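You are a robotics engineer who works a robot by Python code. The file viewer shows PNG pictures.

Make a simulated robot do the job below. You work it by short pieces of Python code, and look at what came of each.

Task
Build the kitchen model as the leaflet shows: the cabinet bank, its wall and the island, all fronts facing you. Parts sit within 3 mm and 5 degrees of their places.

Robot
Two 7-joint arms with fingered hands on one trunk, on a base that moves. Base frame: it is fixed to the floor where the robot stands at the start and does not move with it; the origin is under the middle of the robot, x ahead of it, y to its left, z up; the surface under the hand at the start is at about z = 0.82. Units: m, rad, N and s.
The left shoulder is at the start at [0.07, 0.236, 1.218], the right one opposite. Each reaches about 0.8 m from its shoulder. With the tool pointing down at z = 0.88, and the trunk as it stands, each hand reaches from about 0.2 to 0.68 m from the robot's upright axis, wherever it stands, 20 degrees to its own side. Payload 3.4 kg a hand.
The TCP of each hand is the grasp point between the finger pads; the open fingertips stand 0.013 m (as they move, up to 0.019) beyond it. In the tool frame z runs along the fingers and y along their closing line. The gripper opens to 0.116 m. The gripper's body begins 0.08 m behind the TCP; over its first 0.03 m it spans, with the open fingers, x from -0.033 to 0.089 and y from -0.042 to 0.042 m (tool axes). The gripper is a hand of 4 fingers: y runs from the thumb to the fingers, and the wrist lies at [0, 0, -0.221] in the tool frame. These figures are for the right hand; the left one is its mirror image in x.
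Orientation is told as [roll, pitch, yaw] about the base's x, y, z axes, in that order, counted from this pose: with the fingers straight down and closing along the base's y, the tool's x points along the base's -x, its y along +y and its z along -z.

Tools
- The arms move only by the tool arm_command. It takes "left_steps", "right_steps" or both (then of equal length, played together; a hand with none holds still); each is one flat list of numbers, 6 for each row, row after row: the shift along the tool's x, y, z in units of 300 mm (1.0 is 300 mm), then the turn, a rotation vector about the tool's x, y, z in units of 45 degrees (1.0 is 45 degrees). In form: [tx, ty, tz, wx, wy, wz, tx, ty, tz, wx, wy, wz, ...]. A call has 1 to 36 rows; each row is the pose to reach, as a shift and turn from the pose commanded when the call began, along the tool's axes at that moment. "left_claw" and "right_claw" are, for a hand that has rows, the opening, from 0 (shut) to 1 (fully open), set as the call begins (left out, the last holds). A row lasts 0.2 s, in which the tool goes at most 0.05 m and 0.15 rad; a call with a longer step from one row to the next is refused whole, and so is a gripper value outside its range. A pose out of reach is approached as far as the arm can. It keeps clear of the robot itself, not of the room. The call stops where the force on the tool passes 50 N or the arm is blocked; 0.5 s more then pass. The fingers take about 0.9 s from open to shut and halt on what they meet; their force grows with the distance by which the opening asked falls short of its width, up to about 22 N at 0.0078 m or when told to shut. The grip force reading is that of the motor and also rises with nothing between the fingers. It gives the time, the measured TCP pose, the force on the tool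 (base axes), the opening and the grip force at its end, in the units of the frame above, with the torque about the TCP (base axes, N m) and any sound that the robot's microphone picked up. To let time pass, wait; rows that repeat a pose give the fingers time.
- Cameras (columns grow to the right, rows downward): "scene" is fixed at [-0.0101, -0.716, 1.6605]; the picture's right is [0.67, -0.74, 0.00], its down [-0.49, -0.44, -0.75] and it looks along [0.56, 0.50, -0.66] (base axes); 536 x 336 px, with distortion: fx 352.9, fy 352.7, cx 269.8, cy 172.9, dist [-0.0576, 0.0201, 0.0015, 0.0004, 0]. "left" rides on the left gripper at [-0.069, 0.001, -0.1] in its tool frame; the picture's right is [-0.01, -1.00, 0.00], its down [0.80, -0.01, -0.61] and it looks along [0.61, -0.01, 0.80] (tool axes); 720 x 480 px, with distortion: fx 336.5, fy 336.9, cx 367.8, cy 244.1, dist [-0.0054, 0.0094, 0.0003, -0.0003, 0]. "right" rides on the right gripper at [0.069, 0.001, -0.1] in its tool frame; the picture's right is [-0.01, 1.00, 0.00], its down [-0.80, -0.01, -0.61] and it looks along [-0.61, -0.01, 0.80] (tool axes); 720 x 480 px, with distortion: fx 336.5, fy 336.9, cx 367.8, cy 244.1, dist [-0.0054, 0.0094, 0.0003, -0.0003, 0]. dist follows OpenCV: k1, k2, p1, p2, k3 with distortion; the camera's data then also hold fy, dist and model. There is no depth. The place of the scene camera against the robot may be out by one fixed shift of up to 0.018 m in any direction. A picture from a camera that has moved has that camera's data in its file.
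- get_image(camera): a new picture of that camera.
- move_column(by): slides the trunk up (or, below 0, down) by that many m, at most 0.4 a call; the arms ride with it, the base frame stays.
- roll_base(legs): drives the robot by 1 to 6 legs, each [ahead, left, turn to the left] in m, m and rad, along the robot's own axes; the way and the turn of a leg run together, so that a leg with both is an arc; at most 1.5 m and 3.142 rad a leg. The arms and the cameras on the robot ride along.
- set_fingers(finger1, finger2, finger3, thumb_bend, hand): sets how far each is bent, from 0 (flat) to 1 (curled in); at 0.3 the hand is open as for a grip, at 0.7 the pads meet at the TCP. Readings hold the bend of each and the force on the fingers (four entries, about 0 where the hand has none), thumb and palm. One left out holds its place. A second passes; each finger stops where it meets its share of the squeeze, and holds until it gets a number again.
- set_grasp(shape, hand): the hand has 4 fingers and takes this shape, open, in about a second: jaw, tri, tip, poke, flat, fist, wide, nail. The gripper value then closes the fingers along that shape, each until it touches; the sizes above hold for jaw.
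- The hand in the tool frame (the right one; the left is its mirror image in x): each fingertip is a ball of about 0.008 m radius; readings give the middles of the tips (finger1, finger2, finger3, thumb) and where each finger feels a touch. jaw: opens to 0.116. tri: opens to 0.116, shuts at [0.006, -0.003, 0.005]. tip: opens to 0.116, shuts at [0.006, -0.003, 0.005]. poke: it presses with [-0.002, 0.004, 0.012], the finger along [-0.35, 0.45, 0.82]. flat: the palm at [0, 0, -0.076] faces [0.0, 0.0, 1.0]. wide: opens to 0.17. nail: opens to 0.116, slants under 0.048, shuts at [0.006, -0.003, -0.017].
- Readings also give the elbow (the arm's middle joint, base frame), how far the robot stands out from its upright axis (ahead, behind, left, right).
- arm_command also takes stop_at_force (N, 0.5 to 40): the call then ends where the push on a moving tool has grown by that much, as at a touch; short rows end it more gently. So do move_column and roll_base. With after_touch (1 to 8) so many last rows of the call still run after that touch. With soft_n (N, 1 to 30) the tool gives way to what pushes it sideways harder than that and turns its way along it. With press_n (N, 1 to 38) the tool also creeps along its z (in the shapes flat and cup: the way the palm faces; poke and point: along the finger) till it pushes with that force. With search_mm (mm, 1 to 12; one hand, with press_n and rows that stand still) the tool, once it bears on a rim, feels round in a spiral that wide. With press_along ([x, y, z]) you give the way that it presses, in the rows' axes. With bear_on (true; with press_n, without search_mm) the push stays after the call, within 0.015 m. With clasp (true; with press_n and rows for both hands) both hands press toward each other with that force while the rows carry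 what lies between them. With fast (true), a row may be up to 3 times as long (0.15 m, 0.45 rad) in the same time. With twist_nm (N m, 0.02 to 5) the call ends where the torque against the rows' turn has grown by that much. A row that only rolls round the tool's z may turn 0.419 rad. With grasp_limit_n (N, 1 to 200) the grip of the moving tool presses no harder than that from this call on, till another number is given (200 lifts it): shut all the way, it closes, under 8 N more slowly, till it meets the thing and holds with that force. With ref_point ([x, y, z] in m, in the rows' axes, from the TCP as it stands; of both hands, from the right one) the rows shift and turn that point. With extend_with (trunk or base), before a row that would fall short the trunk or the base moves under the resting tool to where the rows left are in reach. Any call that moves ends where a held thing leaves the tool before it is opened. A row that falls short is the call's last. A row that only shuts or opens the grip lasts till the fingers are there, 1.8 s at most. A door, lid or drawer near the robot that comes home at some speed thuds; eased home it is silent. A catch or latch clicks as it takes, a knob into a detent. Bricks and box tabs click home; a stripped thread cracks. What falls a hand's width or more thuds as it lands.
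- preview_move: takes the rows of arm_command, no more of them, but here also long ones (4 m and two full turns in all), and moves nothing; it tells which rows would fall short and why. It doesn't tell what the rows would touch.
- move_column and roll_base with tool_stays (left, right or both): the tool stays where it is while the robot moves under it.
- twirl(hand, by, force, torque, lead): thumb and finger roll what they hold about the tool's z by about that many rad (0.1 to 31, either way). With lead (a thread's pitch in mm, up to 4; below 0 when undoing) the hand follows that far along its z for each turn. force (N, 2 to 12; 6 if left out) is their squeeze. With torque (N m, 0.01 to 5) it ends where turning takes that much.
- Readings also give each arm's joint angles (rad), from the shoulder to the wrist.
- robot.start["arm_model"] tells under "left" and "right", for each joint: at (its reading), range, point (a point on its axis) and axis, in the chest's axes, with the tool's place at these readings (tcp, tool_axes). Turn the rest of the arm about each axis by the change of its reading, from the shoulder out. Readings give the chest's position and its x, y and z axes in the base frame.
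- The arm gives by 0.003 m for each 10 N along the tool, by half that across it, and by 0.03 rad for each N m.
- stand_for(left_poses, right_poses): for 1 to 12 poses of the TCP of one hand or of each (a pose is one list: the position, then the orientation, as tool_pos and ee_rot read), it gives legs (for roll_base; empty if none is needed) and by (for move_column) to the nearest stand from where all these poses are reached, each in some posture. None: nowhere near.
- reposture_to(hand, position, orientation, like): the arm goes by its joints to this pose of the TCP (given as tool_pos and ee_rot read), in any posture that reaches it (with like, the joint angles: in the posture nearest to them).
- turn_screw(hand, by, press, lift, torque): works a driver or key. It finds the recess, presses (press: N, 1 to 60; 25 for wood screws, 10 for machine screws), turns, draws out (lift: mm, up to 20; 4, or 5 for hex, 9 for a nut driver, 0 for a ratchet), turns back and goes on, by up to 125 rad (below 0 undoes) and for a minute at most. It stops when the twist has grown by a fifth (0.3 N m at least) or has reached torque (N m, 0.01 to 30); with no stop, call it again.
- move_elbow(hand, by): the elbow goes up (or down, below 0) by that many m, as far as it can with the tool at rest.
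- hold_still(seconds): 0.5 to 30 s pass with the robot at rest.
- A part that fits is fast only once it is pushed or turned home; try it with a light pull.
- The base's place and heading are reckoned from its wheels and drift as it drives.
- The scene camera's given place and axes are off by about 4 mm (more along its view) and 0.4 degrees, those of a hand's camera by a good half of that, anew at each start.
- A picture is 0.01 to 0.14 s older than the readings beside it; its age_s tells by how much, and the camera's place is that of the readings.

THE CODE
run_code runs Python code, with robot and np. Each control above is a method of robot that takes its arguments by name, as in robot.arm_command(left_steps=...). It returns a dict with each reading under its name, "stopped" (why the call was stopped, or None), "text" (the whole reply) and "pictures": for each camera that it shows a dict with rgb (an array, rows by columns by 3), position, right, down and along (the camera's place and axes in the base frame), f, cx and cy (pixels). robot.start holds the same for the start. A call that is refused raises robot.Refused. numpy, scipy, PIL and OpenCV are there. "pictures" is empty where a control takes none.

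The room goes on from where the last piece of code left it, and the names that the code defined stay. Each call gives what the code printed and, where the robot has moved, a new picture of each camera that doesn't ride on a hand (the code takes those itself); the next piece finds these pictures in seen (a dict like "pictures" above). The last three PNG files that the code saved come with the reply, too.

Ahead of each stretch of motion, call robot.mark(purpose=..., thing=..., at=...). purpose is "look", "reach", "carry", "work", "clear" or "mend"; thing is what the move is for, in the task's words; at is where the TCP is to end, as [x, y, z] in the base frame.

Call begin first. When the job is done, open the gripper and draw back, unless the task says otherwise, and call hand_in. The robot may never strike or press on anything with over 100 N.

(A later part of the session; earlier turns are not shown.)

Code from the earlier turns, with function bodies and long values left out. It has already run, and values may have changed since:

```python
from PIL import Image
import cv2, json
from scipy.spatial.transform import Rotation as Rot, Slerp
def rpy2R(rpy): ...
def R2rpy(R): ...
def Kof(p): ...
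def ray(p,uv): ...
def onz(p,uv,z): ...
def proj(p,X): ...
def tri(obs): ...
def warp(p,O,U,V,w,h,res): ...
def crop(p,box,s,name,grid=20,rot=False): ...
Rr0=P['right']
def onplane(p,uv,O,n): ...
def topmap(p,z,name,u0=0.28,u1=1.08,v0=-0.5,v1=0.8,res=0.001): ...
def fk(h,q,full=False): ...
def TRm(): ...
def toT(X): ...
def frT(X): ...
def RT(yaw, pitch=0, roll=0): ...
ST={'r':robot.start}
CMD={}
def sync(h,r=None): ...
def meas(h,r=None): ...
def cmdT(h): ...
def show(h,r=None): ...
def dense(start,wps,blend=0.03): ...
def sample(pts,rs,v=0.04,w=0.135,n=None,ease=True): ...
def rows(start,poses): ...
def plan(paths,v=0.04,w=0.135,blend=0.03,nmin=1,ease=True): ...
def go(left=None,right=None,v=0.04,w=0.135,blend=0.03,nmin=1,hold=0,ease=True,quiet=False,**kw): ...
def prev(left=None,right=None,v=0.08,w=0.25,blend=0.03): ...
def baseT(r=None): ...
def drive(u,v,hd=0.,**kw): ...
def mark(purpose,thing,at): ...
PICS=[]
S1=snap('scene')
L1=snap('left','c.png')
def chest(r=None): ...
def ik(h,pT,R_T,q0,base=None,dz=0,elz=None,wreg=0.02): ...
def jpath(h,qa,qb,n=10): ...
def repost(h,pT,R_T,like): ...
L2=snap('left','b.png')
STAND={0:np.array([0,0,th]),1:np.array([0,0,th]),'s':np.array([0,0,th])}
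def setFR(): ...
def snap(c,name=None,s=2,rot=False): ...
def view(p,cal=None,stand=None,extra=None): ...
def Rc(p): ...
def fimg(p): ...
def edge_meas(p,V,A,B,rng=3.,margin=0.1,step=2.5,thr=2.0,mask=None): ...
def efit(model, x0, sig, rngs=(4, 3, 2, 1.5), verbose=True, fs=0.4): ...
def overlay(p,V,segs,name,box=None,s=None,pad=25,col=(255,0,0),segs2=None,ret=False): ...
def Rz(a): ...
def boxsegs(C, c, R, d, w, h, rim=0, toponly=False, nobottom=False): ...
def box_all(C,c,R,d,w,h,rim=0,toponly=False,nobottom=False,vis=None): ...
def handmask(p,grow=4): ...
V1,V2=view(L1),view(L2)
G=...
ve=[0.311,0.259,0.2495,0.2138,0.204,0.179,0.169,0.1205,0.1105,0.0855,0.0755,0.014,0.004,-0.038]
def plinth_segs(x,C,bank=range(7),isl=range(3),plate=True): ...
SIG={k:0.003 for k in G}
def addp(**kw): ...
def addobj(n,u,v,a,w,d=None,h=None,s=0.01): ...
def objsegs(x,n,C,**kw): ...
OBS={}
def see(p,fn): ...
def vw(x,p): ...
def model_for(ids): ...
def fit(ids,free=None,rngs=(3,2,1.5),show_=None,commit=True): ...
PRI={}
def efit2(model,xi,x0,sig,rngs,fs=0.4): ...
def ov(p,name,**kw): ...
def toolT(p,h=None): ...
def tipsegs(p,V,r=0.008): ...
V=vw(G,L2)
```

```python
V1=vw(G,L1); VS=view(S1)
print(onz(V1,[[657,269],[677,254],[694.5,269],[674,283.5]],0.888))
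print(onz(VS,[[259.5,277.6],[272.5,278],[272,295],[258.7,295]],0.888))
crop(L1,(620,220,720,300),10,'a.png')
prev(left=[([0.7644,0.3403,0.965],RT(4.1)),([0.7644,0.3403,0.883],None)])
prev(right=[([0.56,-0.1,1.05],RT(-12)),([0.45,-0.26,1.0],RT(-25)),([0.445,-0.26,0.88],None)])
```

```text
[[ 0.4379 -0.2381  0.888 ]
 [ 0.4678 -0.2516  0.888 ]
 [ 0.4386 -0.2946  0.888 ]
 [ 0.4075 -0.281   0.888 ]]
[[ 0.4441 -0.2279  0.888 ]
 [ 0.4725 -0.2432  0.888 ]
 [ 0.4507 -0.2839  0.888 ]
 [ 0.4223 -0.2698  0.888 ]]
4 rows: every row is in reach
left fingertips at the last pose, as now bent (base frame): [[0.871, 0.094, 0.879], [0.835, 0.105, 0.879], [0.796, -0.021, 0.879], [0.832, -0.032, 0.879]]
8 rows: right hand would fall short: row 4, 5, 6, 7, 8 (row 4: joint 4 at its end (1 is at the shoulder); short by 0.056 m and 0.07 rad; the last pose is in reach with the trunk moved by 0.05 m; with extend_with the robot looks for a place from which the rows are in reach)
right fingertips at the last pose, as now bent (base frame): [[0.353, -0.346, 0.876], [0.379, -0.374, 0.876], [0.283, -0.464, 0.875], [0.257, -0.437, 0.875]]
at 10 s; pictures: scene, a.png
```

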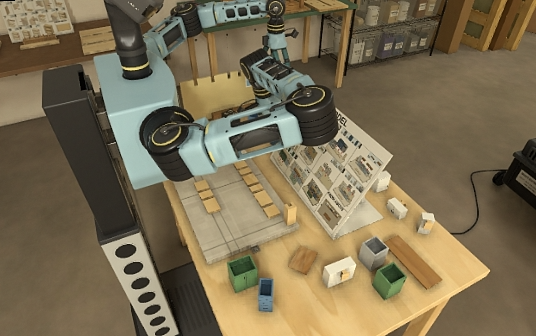

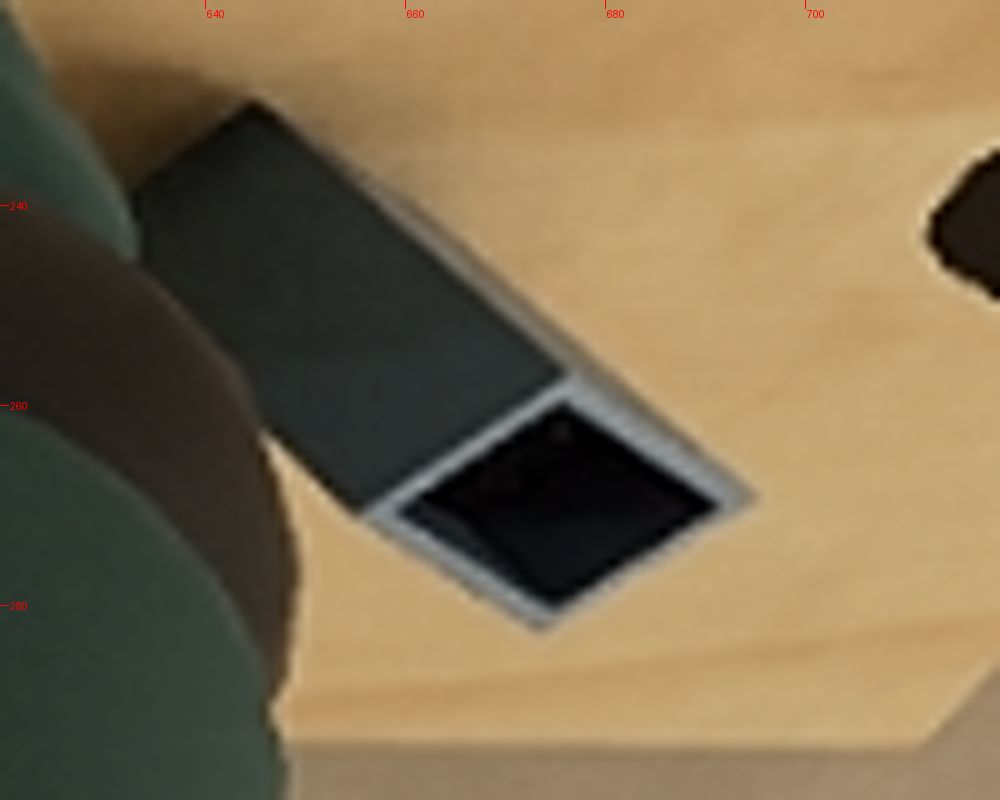

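```python
mark('reach','blue cabinet',[0.7644,0.3403,0.883])
go(left=[([0.7644,0.3403,0.94],RT(4.1))],right=[([0.63,-0.1,1.03],RT(-12,-6)),([0.54,-0.27,0.98],RT(-25))],left_claw=0.70)
L3=snap('left','a.png'); R3=snap('right','b.png')
def mount(p):
    h=p['cam']; R=rpy2R(p['st'][h+'_ee_rot']); return (p['position']-np.array(p['st'][h+'_tool_pos']))@R, (Rc(p)@R)[[0,2]].ravel()
print(mount(L3),mount(R3),ST['r']['left_fingertips'])
```

```text
NOTE ["left joints allow a turn about the tool's z of: [2.269, -3.665]", "right joints allow a turn about the tool's z of: [3.665, -2.269]"]
left T [0.7614 0.3396 0.9421] rpy [0.2 0.2 4.1] F [ 0.3  0.4 -0.1] Tq [-0.04 -0.03  0.01] open 0.0795 gf 0.0 q [1.543, 0.777, -1.703, 1.628, -1.6, 1.424, -0.644] stop None
right T [ 0.541  -0.2692  0.9812] rpy [  0.1   0.  -25.1] F [-1.5  0.9  0.4] Tq [0.02 0.01 0.  ] open 0.1158 gf 0.0 q [1.819, 1.983, -1.834, 2.363, 1.475, -1.613, -0.738] stop None
pic 5 left
pic 6 right
(array([-0.0703,  0.001 , -0.1005]), array([-0.0074, -1.    ,  0.0005,  0.6057, -0.0041,  0.7957])) (array([ 0.0705, -0.0007, -0.1013]), array([-0.0092,  1.    ,  0.0003, -0.6069, -0.0059,  0.7948])) [[-0.0188, 0.0478, 0.0041], [0.0188, 0.0471, 0.0033], [0.0185, -0.0477, 0.0039], [-0.0186, -0.048, 0.0043]]
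at 13 s; pictures: scene, a.png, b.png
```

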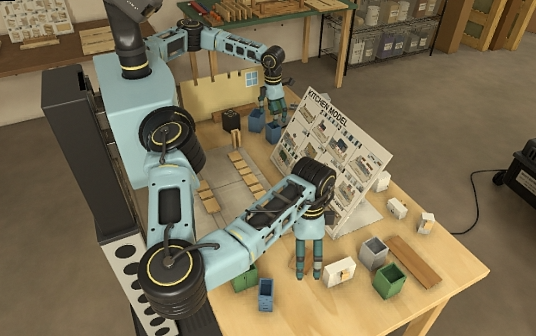

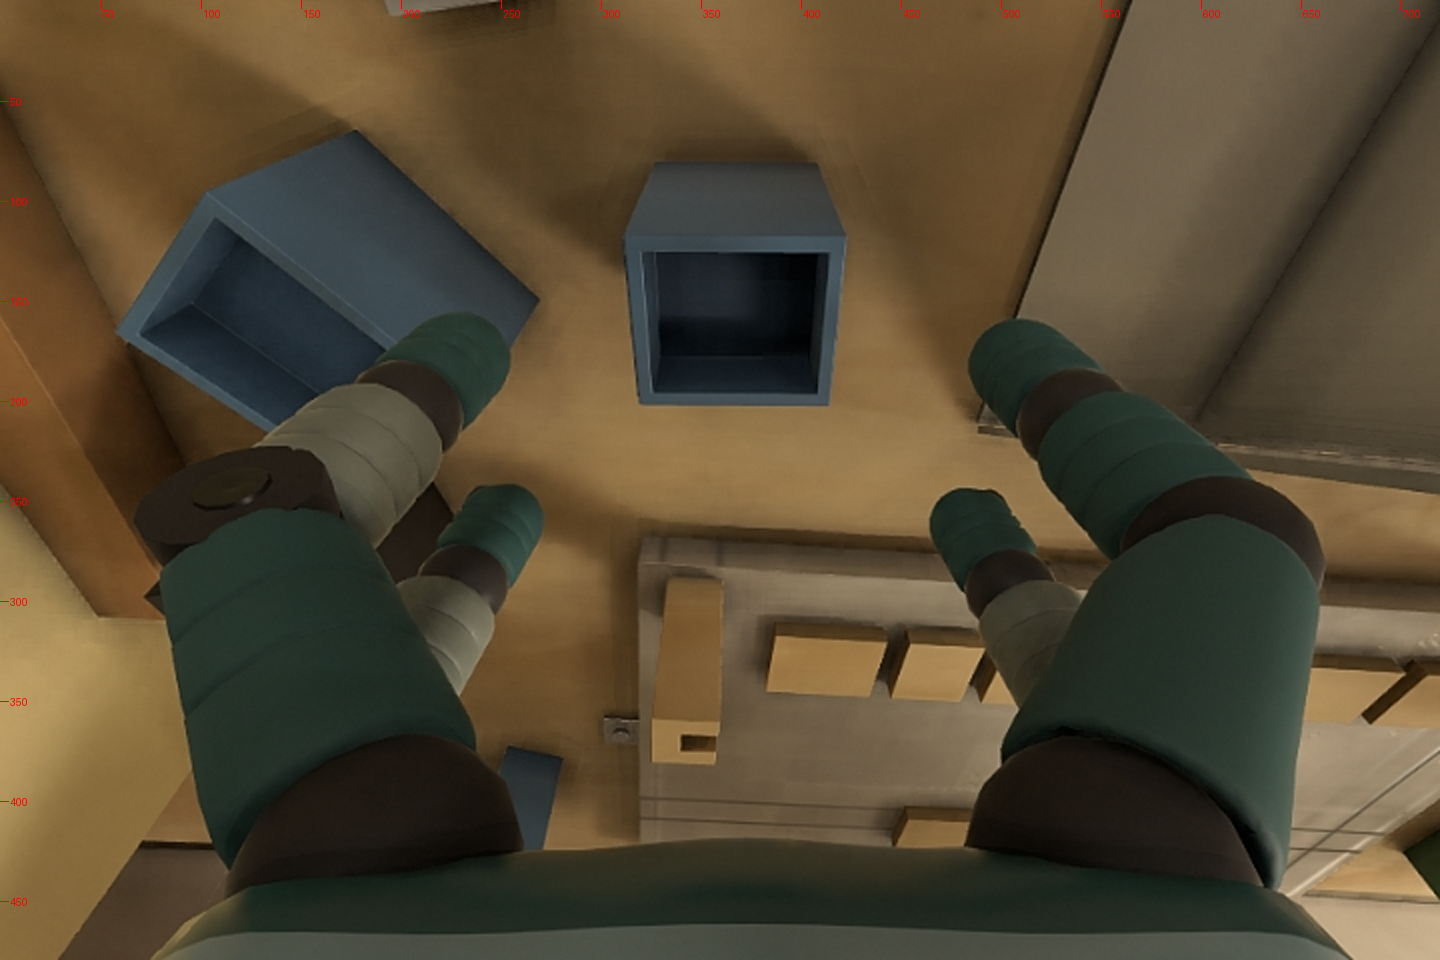

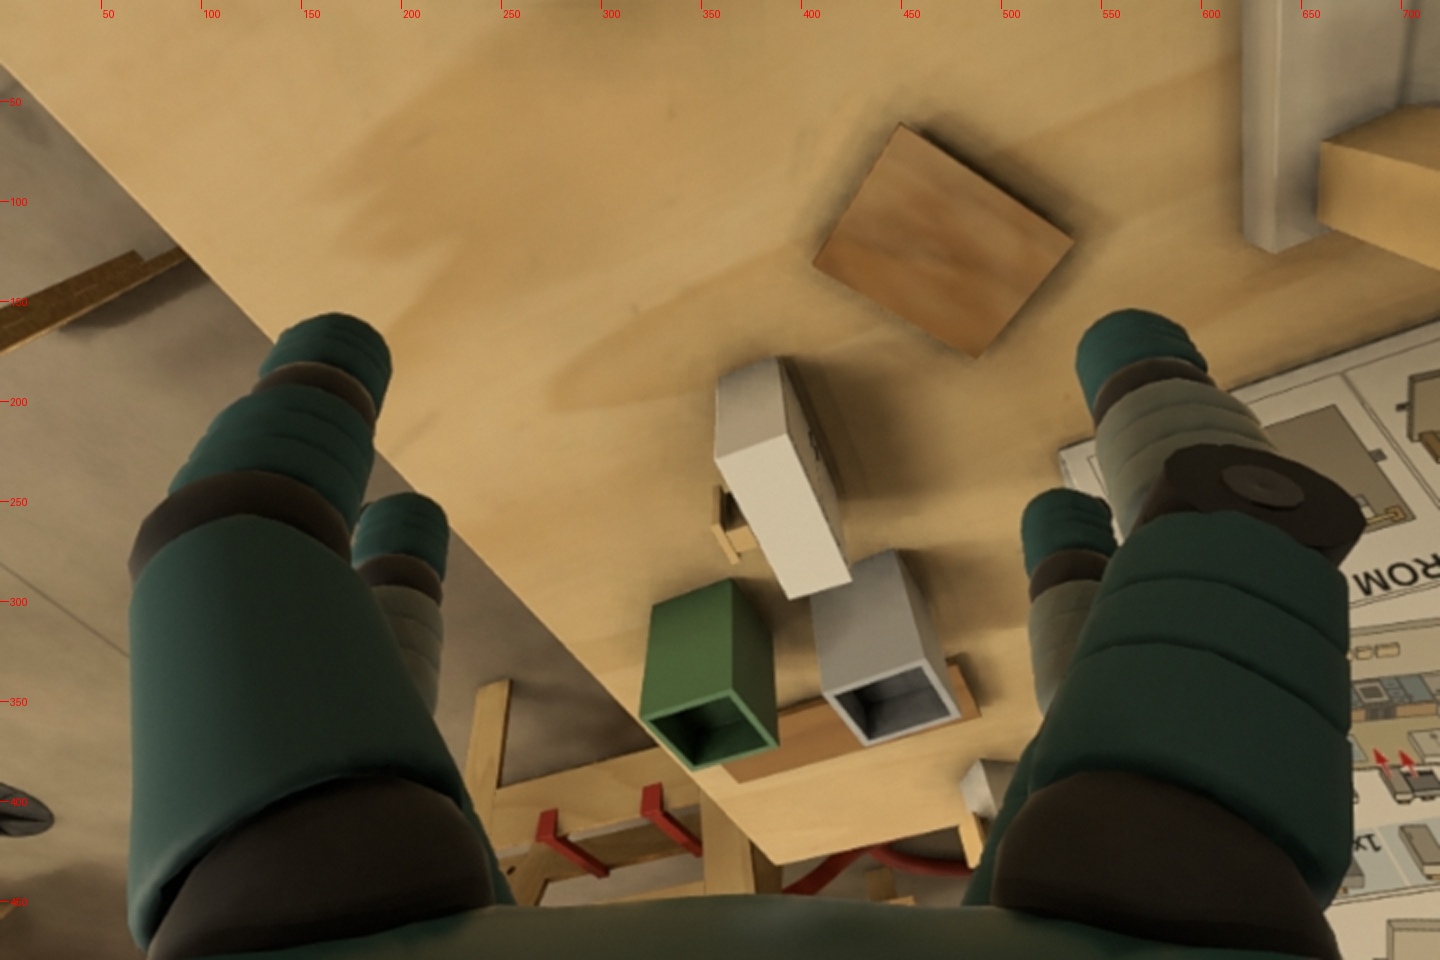

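```python
def handmask(p,grow=3):
    h=p['cam']; sx=-1 if h=='left' else 1
    pos=np.array([0.0698*sx,0.0005,-0.1]); M=np.array([[-0.008,sx*1.0,0],[-sx*0.795,-0.007,-0.607],[-sx*0.607,-0.005,0.795]])
    V=dict(position=pos,M=M,f=p['f'],fy=p['fy'],cx=p['cx'],cy=p['cy'],dist=p['dist'])
    m=np.zeros(p['rgb'].shape[:2],np.uint8)
    sph=np.array([[np.cos(a)*np.cos(b),np.sin(a)*np.cos(b),np.sin(b)] for a in np.linspace(0,6.28,12) for b in np.linspace(-1.4,1.4,7)])
    for f in p['st'][h+'_fingertips']:
        f=np.array(f); sg=np.sign(f[1]) if abs(f[1])>0.005 else 1; bx=0.019*np.sign(f[0])
        mid=np.array([bx,sg*(0.054+0.0*abs(f[1])),-0.036]); m2=np.array([(2*f[0]+bx)/3,sg*max(abs(f[1])+0.002,0.6*abs(f[1])+0.024),-0.012]); base=np.array([bx,sg*0.032,-0.068])
        ch=[(f,0.0095),(m2,0.011),(mid,0.014),(base,0.014)]
        for (a,ra),(b,rb) in zip(ch[:-1],ch[1:]):
            q=proj(V,np.r_[a+ra*sph,b+rb*sph]); q=q[q[:,0]>-5000]
            cv2.fillConvexPoly(m,cv2.convexHull(np.clip(q,-2000,2000).astype(np.int32)),1)
    m[418:]=1
    p['mask']=cv2.dilate(m,np.ones((2*grow+1,2*grow+1),np.uint8))>0
_snap2=snap
def snap(c,name=None,s=2,rot=False):
    p=_snap2(c,name,s,rot)
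    if c!='scene': handmask(p)
    return p
def see(p,fn):
    OBS[p['id']]=(p,fn)
    for i in range(6): addp(**{f"e{p['id']}_{i}":(0.,0.0006 if i<3 else 0.0012)})
for p in (L1,L2):
    for i in range(6): SIG[f"e{p['id']}_{i}"]=0.0006 if i<3 else 0.0012
handmask(L3); handmask(R3)
a=L3['rgb'].copy(); a[L3['mask']]=a[L3['mask']]//2+[100,0,0]; Image.fromarray(a.astype(np.uint8)).save('b.png')
see(L3,lambda x,C:plinth_segs(x,C,[0,1,2,5,6],[])+objsegs(x,'blue1',C)+objsegs(x,'blue2',C))
fit([L1['id'],L2['id'],L3['id']],rngs=(6,4,3,2,1.5))
print([round(G[f"e{L3['id']}_{i}"],4) for i in range(6)])
ov(L3,'a.png',box=(50,50,520,400))
```

```text
n 2167 med px 0.12 pa=-0.15deg(0.15) zt=0.8172(1.9) zp=0.8439(1.9) bu0=0.0628(1.2) bu1=0.1036(1.2) iu0=-0.0951(1.4) iu1=-0.0542(1.3) b0=0.1699(0.7) b1=0.1190(0.7) b2=0.1089(0.7) b3=0.0736(0.7) b4=0.0640(0.7) b5=0.0392(0.7) b6=0.0293(0.7) b7=-0.0189(0.7) b8=-0.0287(0.7) b9=-0.0539(0.7) b10=-0.0638(0.7) b11=-0.1246(0.8) b12=-0.1347(0.8) b13=-0.1749(0.9) i0=0.0719(0.8) i1=0.0276(0.8) i2=0.0182(0.8) i3=-0.0122(0.8) i4=-0.0220(0.8) i5=-0.0768(0.8) Lc0=0.0013(1.1) Lc1=-0.0004(1.5) Lc2=0.0003(1.6) Lc3=0.0034(1.2) Lc4=0.0011(1.7) Lc5=-0.0004(2.0) D=0.0495(0.1) H=0.0718(0.3) rim=0.0037(0.0) blue1_u=0.7637(1.3) blue1_v=0.3401(0.9) blue1_a=-85.84deg(0.18) blue1_w=0.0436(0.1) blue2_u=0.7434(1.4) blue2_v=0.4482(1.0) blue2_a=-44.63deg(0.17) blue2_w=0.0695(0.2) oven_u=0.6450(1.4) oven_v=0.4859(1.0) oven_a=-162.36deg(0.26) oven_w=0.0560(0.3) oven_h=0.0771(0.3)
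[np.float64(-0.0003), np.float64(-0.0003), np.float64(0.0002), np.float64(0.0002), np.float64(-0.0003), np.float64(0.0003)]
at 13 s; pictures: b.png, a.png
```

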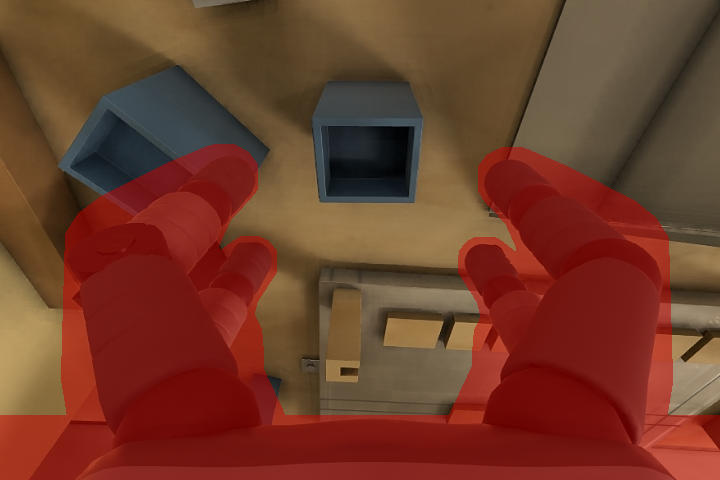

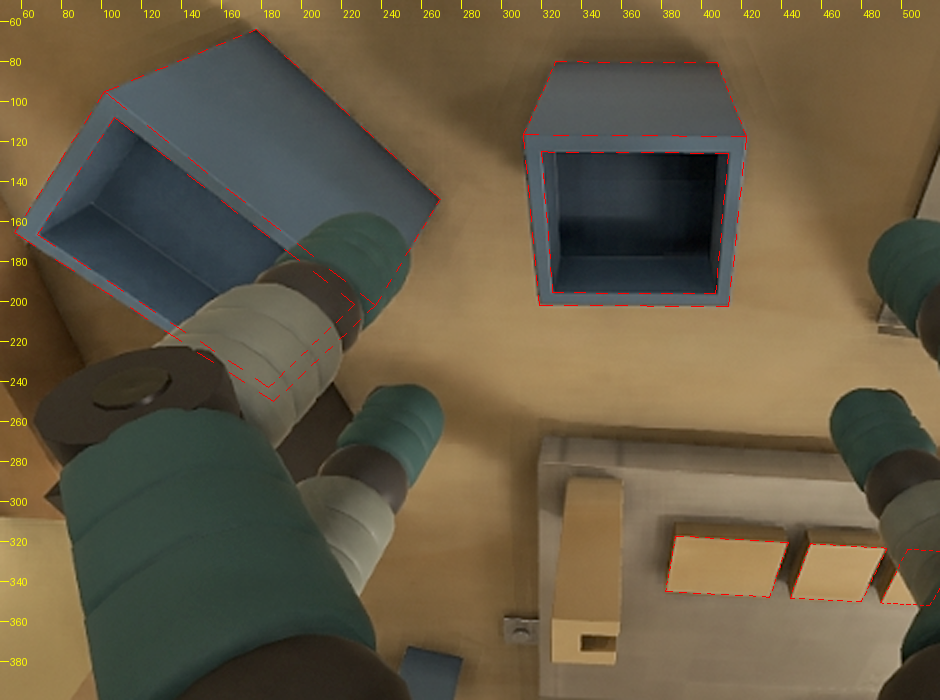

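```python
def orth(M): u,s,vt=np.linalg.svd(M); return u@vt
MNT={}
for h,sx in (('left',-1),('right',1)):
    Ms=[Rc(p)@rpy2R(p['st'][h+'_ee_rot']) for p in PICS if p['cam']==h]
    MNT[h]=(np.array([0.069*sx,0.001,-0.1]),orth(np.mean(Ms,0)))
print(MNT)
def camtool(h,x=None):
    x=x or G; c=h[0].upper(); cal=np.array([x[f'{c}c{i}'] for i in range(6)]); pos,M=MNT[h]
    return pos+cal[:3]@M, Rot.from_rotvec(cal[3:]).as_matrix()@M
def tool_of(p,x=None):
    x=x or G; V=vw(x,p); pos,M=camtool(p['cam'],x); R=V['M'].T@M
    return V['position']-R@pos, R
def resync(p):
    t,R=tool_of(p); CMD[p['cam']]=(frT(t),TRm()@R); print('tool by camera',t,np.degrees(R2rpy(R)).round(2)); return t,R
resync(L3)
tgt=np.array([G['blue1_u'],G['blue1_v'],0.882]); Rg=RT(np.degrees(G['blue1_a'])+90)
go(left=[(tgt+[0,0,0.025],Rg),(tgt,Rg)],v=0.025,blend=0.01)
def grip(h,val=0.,lim=None,n=1):
    kw={h+'_steps':[0.]*6*n,h+'_claw':val}
    if lim: kw['grasp_limit_n']=lim
    r=robot.arm_command(**kw); ST['r']=r; show(h)
    print('tips',r[h+'_fingertips'],'ff',r[h+'_finger forces'])
    ex=[l for l in r['text'].split('\n') if 'touch' in l or 'sound' in l or 'hear' in l]
    if ex: print(ex)
    return r
grip('left',0.,14)
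L4=snap('left','a.png')
```

```text
{'left': (array([-0.069,  0.001, -0.1  ]), array([[-0.008 , -1.    ,  0.0001],
       [ 0.7946, -0.0064, -0.6071],
       [ 0.6071, -0.0048,  0.7946]])), 'right': (array([ 0.069,  0.001, -0.1  ]), array([[-0.0079,  1.    ,  0.0005],
       [-0.7951, -0.0059, -0.6065],
       [-0.6065, -0.0052,  0.7951]]))}
tool by camera [0.7629 0.34   0.9421] [0.25 0.09 4.07]
NOTE ["left joints allow a turn about the tool's z of: [2.269, -3.665]"]
left T [0.7623 0.3407 0.8813] rpy [-0.5  0.   4. ] F [-0.9  0.1  0.2] Tq [-0.02  0.01  0.  ] open 0.0795 gf 0.1 q [1.433, 0.747, -1.74, 1.564, -1.67, 1.302, -0.661] stop None
left T [0.7631 0.3409 0.881 ] rpy [-0.5  0.   4. ] F [-0.8  0.9 -0.5] Tq [-0.01 -0.02 -0.03] open 0.0444 gf 13.5 q [1.433, 0.745, -1.74, 1.562, -1.67, 1.3, -0.661] stop None
tips [[-0.0195, 0.0324, 0.0035], [0.0189, 0.0313, 0.0045], [0.0192, -0.0285, 0.0039], [-0.0188, -0.029, 0.0036]] ff [12.4, 11.8, 11.4, 0.0, 12.5, 0.1]
['left_touch: [[-0.0189, 0.0263, 0.0045], [0.0178, 0.0249, 0.0044], [0.0162, -0.0246, 0.004], [-0.0192, -0.024, 0.0047]]']
pic 7 left
at 17 s; pictures: scene, a.png
```

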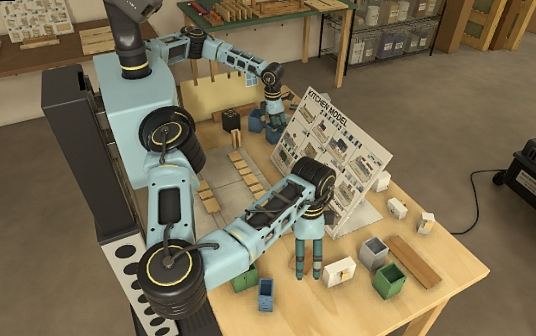

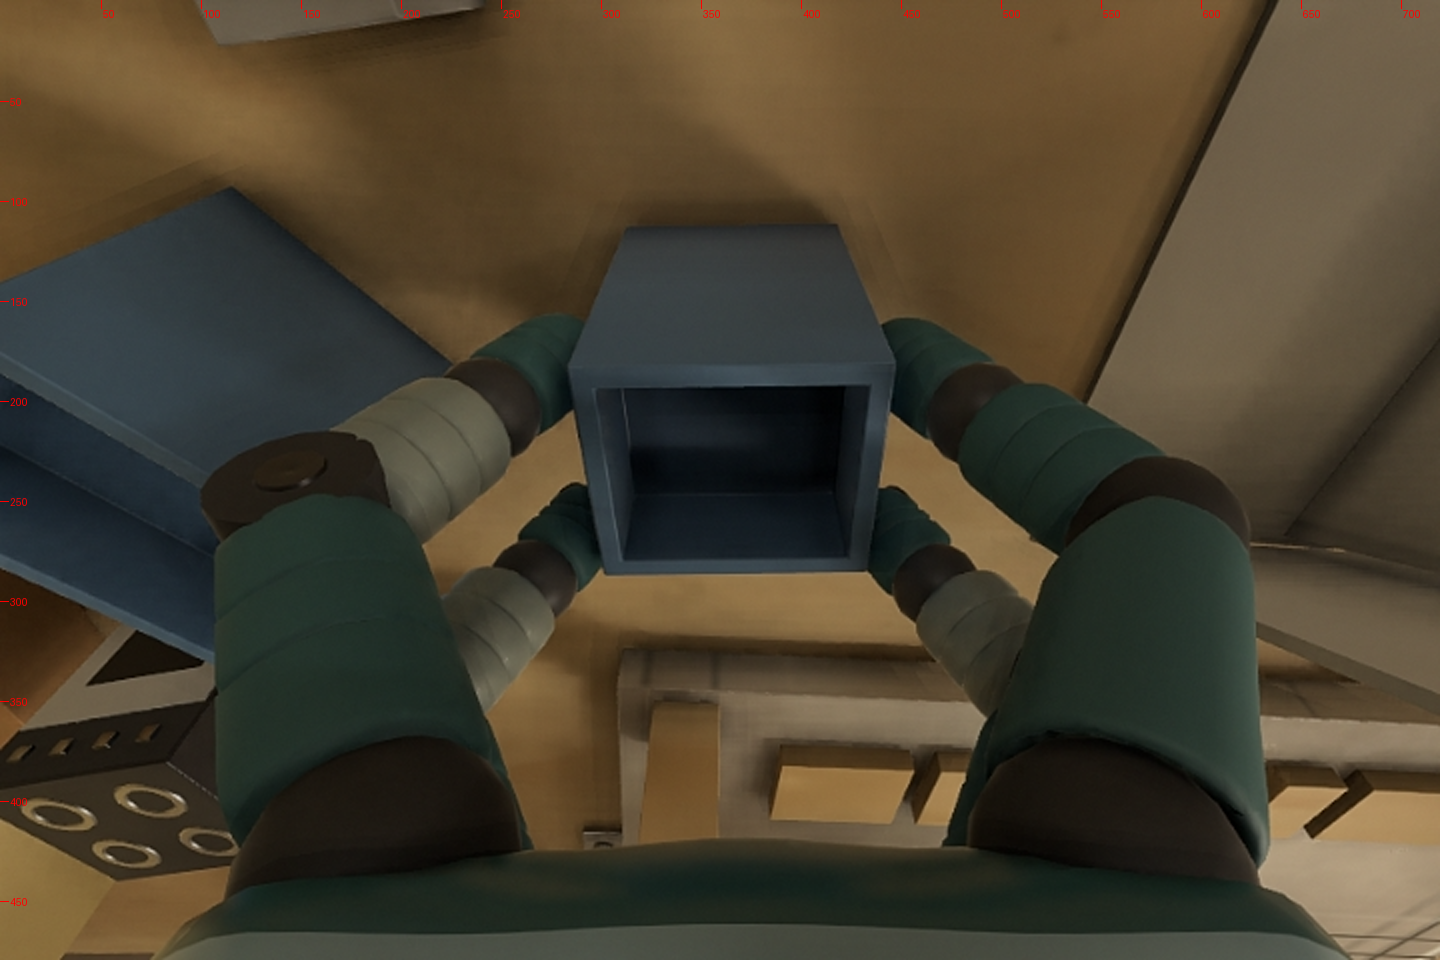

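```python
def column(by,**kw):
    z0=ST['r']['chest position'][2]
    r=robot.move_column(by=by,**kw); ST['r']=r
    for h in ['left','right']: sync(h)
    print('chest',r['chest position'],r['stopped']); return r
def slot(pre,k,x=None):
    x=x or G; a,b=(x['bu0'],x['bu1']) if pre=='b' else (x['iu0'],x['iu1'])
    return np.array([x['pu'],x['pv'],0])+Rz(x['pa'])@[(a+b)/2,(x[f'{pre}{2*k}']+x[f'{pre}{2*k+1}'])/2,0]
s=slot('b',1)
mark('carry','blue cabinet',s+[0,0,0.897])
column(0.11)
prev(left=[([0.64,0.27,0.99],RT(60)),(s+[0,0,0.935],RT(89.85))])
go(left=[([0.64,0.27,0.99],RT(60)),(s+[0,0,0.935],RT(89.85))])
L5=snap('left','a.png')
```

```text
chest [0.2918, 0.0336, 1.3291] None
7 rows: every row is in reach
left fingertips at the last pose, as now bent (base frame): [[0.6, 0.032, 0.931], [0.587, -0.004, 0.931], [0.643, -0.026, 0.931], [0.657, 0.01, 0.931]]
NOTE ["left joints allow a turn about the tool's z of: [4.712, -2.094]"]
left T [0.5777 0.2294 0.9358] rpy [ 0.1 -0.2 90.2] F [-0.4 -0.1 -0.3] Tq [-0.02  0.01  0.  ] open 0.0443 gf 14.1 q [1.22, 0.66, -1.817, 2.108, -2.058, 1.34, 1.546] stop None
pic 8 left
at 22 s; pictures: scene, a.png
```

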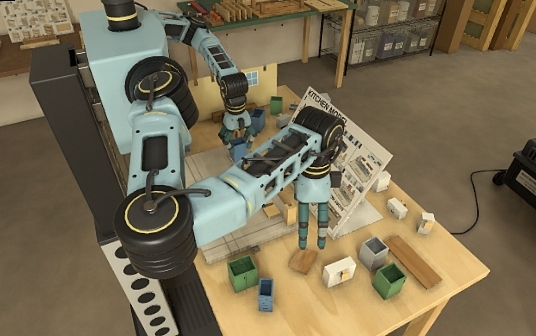

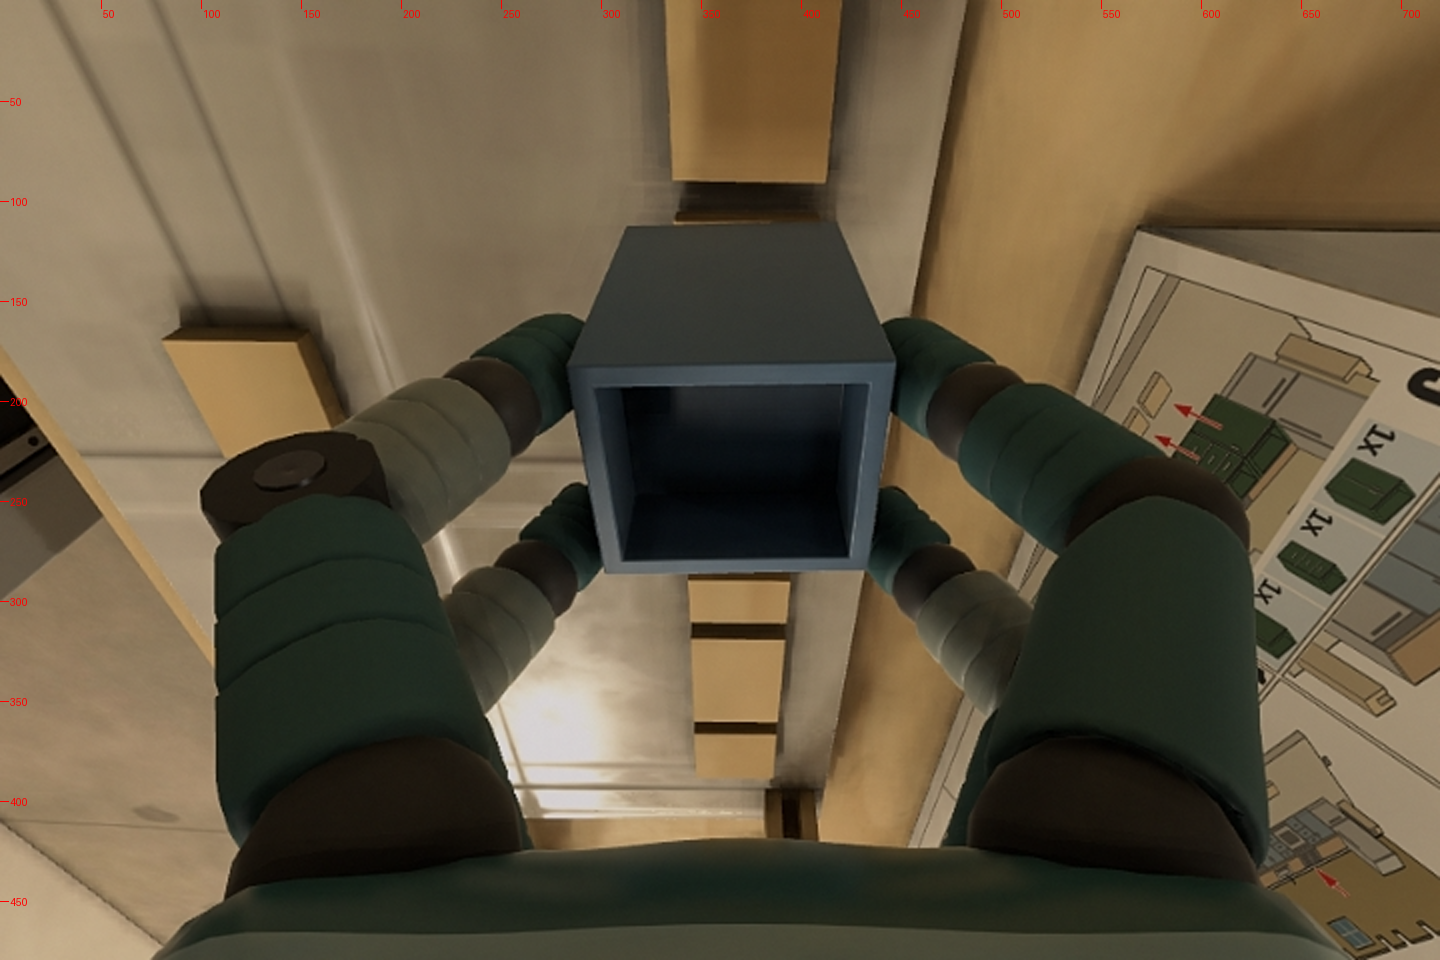

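```python
_edge_meas=edge_meas
def edge_meas(p,V,A,B,rng=3.,**kw):
    t,u,nn=_edge_meas(p,V,A,B,rng,**kw)
    if len(t) and p.get('occ'):
        X=A+t[:,None]*(B-A); keep=np.ones(len(t),bool)
        for c,R,hf in p['occ']():
            o=R.T@(V['position']-c); Xl=(X-c)@R
            own=(np.abs(Xl)<hf+0.0006).all(1)
            d=Xl-o; d[np.abs(d)<1e-9]=1e-9; h2=hf+0.0012
            t1=(-h2-o)/d; t2=(h2-o)/d; tn=np.minimum(t1,t2).max(1); tf=np.maximum(t1,t2).min(1)
            keep&=~((tn<tf)&(tn<1)&(tf>0)&~own)
        return t[keep],u[keep],nn[keep]
    return t,u,nn
def dims(x,n): return x.get(n+'_d',x['D']),x[n+'_w'],x.get(n+'_h',x['H'])
def objocc(n,z=None):
    d,w,h=dims(G,n); z=G.get(n+'_z',G['zt']) if z is None else z
    return (np.array([G[n+'_u'],G[n+'_v'],z+h/2]),Rz(G[n+'_a']),np.array([d,w,h])/2)
HELD={}
def sethold(tag,n,p,c,R,sp=0.003,sr=0.03):
    # part pose (bottom centre c, R) in table frame at picture p -> parameters in the tool frame
    t,Rt=tool_of(p); l=Rt.T@(np.array(c)-t); HELD[tag]=(n,Rt.T@R)
    for i in range(3): addp(**{f'{tag}_p{i}':(l[i],sp),f'{tag}_r{i}':(0.,sr)})
def held_local(x,tag):
    n,Rl=HELD[tag]
    return np.array([x[f'{tag}_p{i}'] for i in range(3)]),Rot.from_rotvec([x[f'{tag}_r{i}'] for i in range(3)]).as_matrix()@Rl
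def held_pose(x,tag,p):
    t,Rt=tool_of(p,x); l,Rl=held_local(x,tag); return t+Rt@l,Rt@Rl
def heldsegs(x,tag,p,C,**kw):
    n=HELD[tag][0]; c,R=held_pose(x,tag,p); d,w,h=dims(x,n)
    return box_all(C,c,R,d,w,h,x['rim'] if n+'_h' not in x else 0,**kw)
def heldocc(tag,p):
    n=HELD[tag][0]; c,R=held_pose(G,tag,p); d,w,h=dims(G,n); return (c+R@[0,0,h/2],R,np.array([d,w,h])/2)
def objpose(n): return np.array([G[n+'_u'],G[n+'_v'],G.get(n+'_z',G['zt'])]),Rz(G[n+'_a'])
see(L4,lambda x,C:plinth_segs(x,C,[0,1,5,6],[])+heldsegs(x,'h1',L4,C)+objsegs(x,'blue2',C))
see(L5,lambda x,C:plinth_segs(x,C,[0,4,5,6],[0])+heldsegs(x,'h1',L5,C))
sethold('h1','blue1',L4,*objpose('blue1'))
L4['occ']=lambda:[heldocc('h1',L4)]; L5['occ']=lambda:[heldocc('h1',L5)]
fit([L4['id'],L5['id']],free=['h1','e7','e8'],rngs=(8,5,3))
LID=[L1['id'],L2['id'],L3['id'],L4['id'],L5['id']]
fit(LID,rngs=(4,3,2,1.5))
for p in (L4,L5): print([round(float(G[f"e{p['id']}_{i}"]),4) for i in range(6)])
def report(tag,p,tg,a):
    c,R=held_pose(G,tag,p); print('part bottom',c,'minus target',((c-tg)*1000).round(1),'rot',np.degrees(Rot.from_matrix(Rz(a).T@R).as_euler('xyz')).round(2))
report('h1',L4,objpose('blue1')[0],G['blue1_a'])
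report('h1',L5,slot('b',1)+[0,0,G['zp']],G['pa'])
ov(L5,'a.png',box=(250,0,480,400))
```

```text
n 835 med px 0.17 h1_p0=-0.0004(0.1) h1_r0=0.0028(1.5) h1_p1=0.0000(0.1) h1_r1=0.0053(1.0) h1_p2=0.0635(0.1) h1_r2=-0.0227(2.5)
n 3065 med px 0.13 pa=-0.11deg(0.13) zt=0.8173(1.6) zp=0.8443(1.6) bu0=0.0657(0.6) bu1=0.1064(0.5) iu0=-0.0922(0.9) iu1=-0.0515(0.8) b0=0.1703(0.6) b1=0.1196(0.6) b2=0.1094(0.6) b3=0.0740(0.6) b4=0.0644(0.6) b5=0.0396(0.6) b6=0.0297(0.6) b7=-0.0185(0.6) b8=-0.0283(0.6) b9=-0.0535(0.6) b10=-0.0634(0.6) b11=-0.1242(0.6) b12=-0.1343(0.6) b13=-0.1748(0.7) i0=0.0719(0.5) i1=0.0279(0.7) i2=0.0185(0.7) i3=-0.0119(0.7) i4=-0.0217(0.7) i5=-0.0765(0.7) Lc0=0.0001(0.6) Lc1=-0.0024(1.0) Lc2=-0.0017(1.3) Lc3=0.0033(0.8) Lc4=-0.0002(1.4) Lc5=0.0003(1.8) D=0.0496(0.1) H=0.0717(0.2) rim=0.0037(0.0) blue1_u=0.7663(0.6) blue1_v=0.3409(0.6) blue1_a=-85.76deg(0.17) blue1_w=0.0436(0.1) blue2_u=0.7458(0.7) blue2_v=0.4491(0.7) blue2_a=-44.57deg(0.15) blue2_w=0.0695(0.2) oven_u=0.6474(0.8) oven_v=0.4865(0.7) oven_a=-162.43deg(0.26) oven_w=0.0560(0.3) oven_h=0.0771(0.3) h1_p0=-0.0030(0.6) h1_r0=0.0015(1.5) h1_p1=0.0012(0.6) h1_r1=0.0059(1.2) h1_p2=0.0633(1.5) h1_r2=-0.0214(3.0)
[-0.0001, -0.0002, -0.0003, -0.0014, 0.0001, -0.0003]
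[-0.0006, -0.0001, -0.0003, 0.0001, 0.0003, 0.0002]
part bottom [0.7667 0.3412 0.8176] minus target [0.4 0.2 0.3] rot [-0.26 -0.08  1.12]
part bottom [0.5774 0.2346 0.8718] minus target [-3.8  3.  27.5] rot [0.07 0.38 1.62]
at 22 s; pictures: a.png
```

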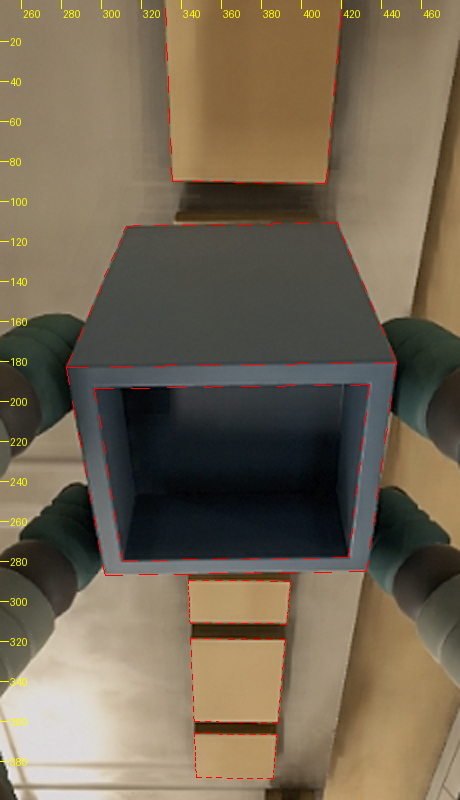

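```python
def tool_for(tag,c,R):
    l,Rl=held_local(G,tag); Rt=R@Rl.T; return np.array(c)-Rt@l,Rt
resync(L5)
tg=slot('b',1)+[0,0,G['zp']]
go(left=[tool_for('h1',tg+[0,0,0.004],Rz(G['pa']))],v=0.015,hold=1)
L6=snap('left')
see(L6,lambda x,C:plinth_segs(x,C,[0,4,5,6],[0])+heldsegs(x,'h1',L6,C)); L6['occ']=lambda:[heldocc('h1',L6)]
fit([L6['id']],free=[f"e{L6['id']}_"],rngs=(5,3,2))
LID.append(L6['id']); fit(LID,rngs=(2,1.5))
tg=slot('b',1)+[0,0,G['zp']]
report('h1',L6,tg,G['pa']); print(tool_of(L6)[0],cmdT('left')[0])
ov(L6,'a.png',box=(250,0,480,400))
```

```text
tool by camera [0.5788 0.2312 0.935 ] [ 0.08 -0.26 90.25]
NOTE ["left joints allow a turn about the tool's z of: [4.712, -2.094]"]
left T [0.5811 0.2284 0.9123] rpy [-0.2 -0.2 88.5] F [-0.4 -0.5 -0.9] Tq [-0.    0.03 -0.01] open 0.0443 gf 14.2 q [1.183, 0.634, -1.841, 2.047, -2.103, 1.297, 1.506] stop None
pic 9 left
n 426 med px 0.16 
n 3505 med px 0.13 pa=-0.14deg(0.12) zt=0.8177(1.6) zp=0.8447(1.6) bu0=0.0664(0.5) bu1=0.1070(0.5) iu0=-0.0912(0.8) iu1=-0.0506(0.7) b0=0.1703(0.6) b1=0.1196(0.5) b2=0.1095(0.5) b3=0.0741(0.6) b4=0.0645(0.6) b5=0.0397(0.6) b6=0.0299(0.6) b7=-0.0183(0.6) b8=-0.0282(0.5) b9=-0.0531(0.5) b10=-0.0631(0.5) b11=-0.1240(0.6) b12=-0.1340(0.6) b13=-0.1746(0.7) i0=0.0720(0.5) i1=0.0280(0.7) i2=0.0186(0.7) i3=-0.0117(0.7) i4=-0.0215(0.7) i5=-0.0763(0.7) Lc0=0.0003(0.6) Lc1=-0.0028(1.0) Lc2=-0.0019(1.3) Lc3=0.0033(0.8) Lc4=-0.0001(1.4) Lc5=-0.0000(1.7) D=0.0495(0.1) H=0.0716(0.2) rim=0.0037(0.0) blue1_u=0.7668(0.5) blue1_v=0.3408(0.5) blue1_a=-85.76deg(0.17) blue1_w=0.0435(0.1) blue2_u=0.7464(0.7) blue2_v=0.4488(0.6) blue2_a=-44.59deg(0.15) blue2_w=0.0694(0.2) oven_u=0.6482(0.8) oven_v=0.4862(0.7) oven_a=-162.45deg(0.26) oven_w=0.0560(0.3) oven_h=0.0770(0.3) h1_p0=-0.0039(0.5) h1_r0=0.0059(1.6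) h1_p1=0.0007(0.5) h1_r1=0.0030(1.1) h1_p2=0.0630(1.5) h1_r2=-0.0266(2.8)
part bottom [0.5822 0.2325 0.8494] minus target [0.3 1.  4.7] rot [ 0.12 -0.17  0.23]
[0.5826 0.2285 0.9125] [0.582  0.2283 0.9116]
at 23 s; pictures: scene, a.png
```

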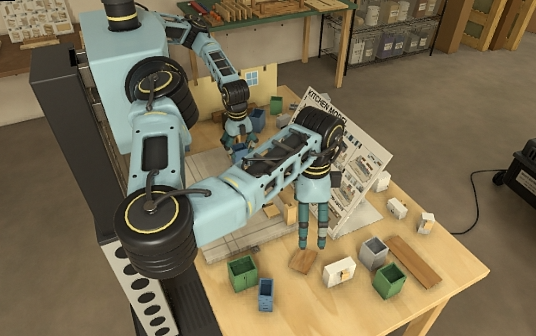

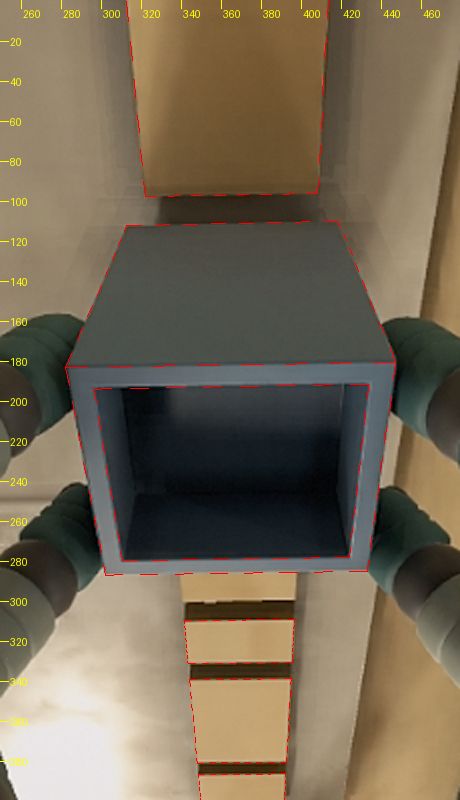

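```python
resync(L6)
Rp_=Rz(G['pa'])
go(left=[tool_for('h1',tg+[0,0,0.003],Rp_),tool_for('h1',tg+[0,0,-0.014],Rp_)],v=0.003,blend=0,stop_at_force=4)
L7=snap('left')
see(L7,lambda x,C:plinth_segs(x,C,[0,4,5,6],[0])+heldsegs(x,'h1',L7,C)); L7['occ']=lambda:[heldocc('h1',L7)]
fit([L7['id']],free=[f"e{L7['id']}_"],rngs=(5,3,2))
report('h1',L7,tg,G['pa'])
ov(L7,'a.png',box=(250,0,480,400)); print(ST['r']['text'])
```

```text
tool by camera [0.5826 0.2285 0.9125] [-0.22 -0.17 88.52]
STOPPED stopped in row 8 (left hand): the force on the tool changed by as much as was asked; the commanded pose now lies on the row's line, as far along as the tool got
NOTE ["left joints allow a turn about the tool's z of: [4.712, -2.094]", "stopped in row 8 (left hand): the force on the tool changed by as much as was asked; the commanded pose now lies on the row's line, as far along as the tool got"]
left T [0.5813 0.2268 0.8998] rpy [-0.2 -0.1 88.5] F [-0.8  2.   1.1] Tq [ 0.04  0.01 -0.01] open 0.0443 gf 14.1 q [1.157, 0.616, -1.852, 2.009, -2.128, 1.274, 1.501] stop stopped in row 8 (left hand): the force on the tool changed by as much as was asked; the commanded pose now lies on the row's line, as far along as the tool got
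pic 10 left
n 486 med px 0.18 
part bottom [0.5825 0.2312 0.8358] minus target [ 0.6 -0.4 -8.9] rot [ 0.15 -0.21  0.17]
time_s: 25.3
left_tool_pos: [0.624, -0.0026, 0.8998]
left_ee_rot: [-0.003, -0.001, 1.169]
left_wrist_force: [0.0, 2.1, 1.1]
left_wrist_torque: [0.04, -0.01, -0.01]
left_opening: 0.0443
left_grasp_force: 14.1
left_shape: jaw
left_bend: [0.54, 0.55, 0.55, 0.55]
left_finger forces: [13.3, 12.3, 12.0, 0.0, 13.4, 0.0]
left_fingertips: [[-0.0187, 0.0315, 0.0044], [0.0188, 0.0299, 0.0042], [0.0192, -0.0285, 0.0039], [-0.0188, -0.029, 0.0036]]
left_touch: [[-0.019, 0.0266, 0.0033], [0.0176, 0.0251, 0.0031], [0.0155, -0.0252, 0.004], [-0.0185, -0.0248, 0.0038]]
left_joint angles: [1.157, 0.616, -1.852, 2.009, -2.128, 1.274, 1.501]
left_elbow: [0.6919, 0.2772, 1.2241]
right_tool_pos: [0.404, -0.4487, 1.0912]
right_ee_rot: [0.003, 0.0, -0.814]
right_wrist_force: [-0.2, 0.5, -0.5]
right_wrist_torque: [-0.02, -0.04, -0.02]
right_opening: 0.1158
right_grasp_force: 0.1
right_shape: jaw
right_bend: [0.3, 0.3, 0.3, 0.3]
right_finger forces: [0.1, 0.1, 0.1, 0.1, 0.0, 0.1]
right_fingertips: [[0.019, 0.0655, 0.0054], [-0.0189, 0.0656, 0.0049], [-0.0186, -0.0665, 0.0051], [0.0192, -0.0659, 0.005]]
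right_joint angles: [1.796, 1.977, -1.806, 2.365, 1.487, -1.611, -0.737]
right_elbow: [0.0986, -0.4258, 1.3017]
left joints allow a turn about the tool's z of: [4.712, -2.094]
trunk travel left (down, up): [-0.834, 0.106]
robot x, y, heading: [0.289, 0.0341, -0.375]
stands out: [0.389, 0.263, 0.437, 0.563]
chest position: [0.291, 0.0337, 1.3276]
chest axes: [[0.9302, -0.367, -0.0014], [0.367, 0.9302, 0.0008], [0.001, -0.0012, 1.0]]
stopped in row 8 (left hand): the force on the tool changed by as much as was asked; the commanded pose now lies on the row's line, as far along as the tool got
at 25 s; pictures: scene, a.png
```

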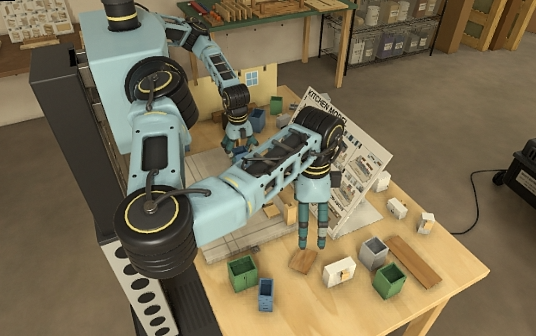

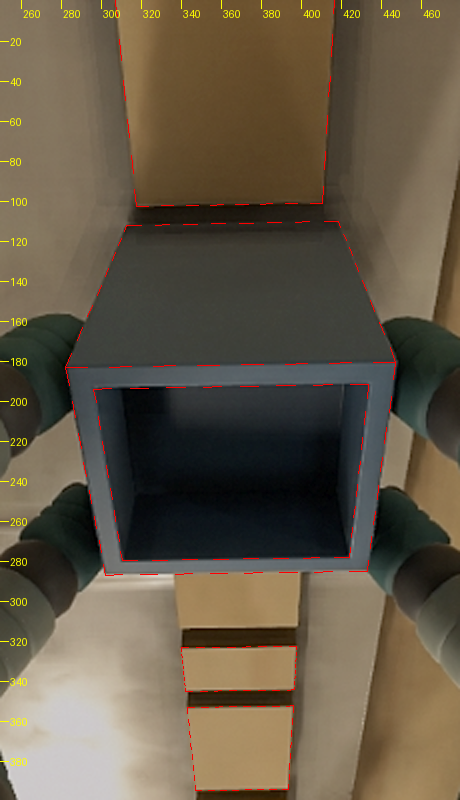

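```python
def plinth_full(x,C,pre,k):
    a,b=(x['bu0'],x['bu1']) if pre=='b' else (x['iu0'],x['iu1'])
    return box_all(C,slot(pre,k,x)+[0,0,x['zb']],Rz(x['pa']),b-a,x[f'{pre}{2*k}']-x[f'{pre}{2*k+1}'],x['zp']-x['zb'])
G['zb']=G['zp']-0.009
V=vw(G,L5); overlay(L5,V,plinth_full(G,V['position'],'i',0),'a.png')
V=vw(G,L4); overlay(L4,V,plinth_full(G,V['position'],'b',0),'b.png')
```

```text
at 25 s; pictures: a.png, b.png
```

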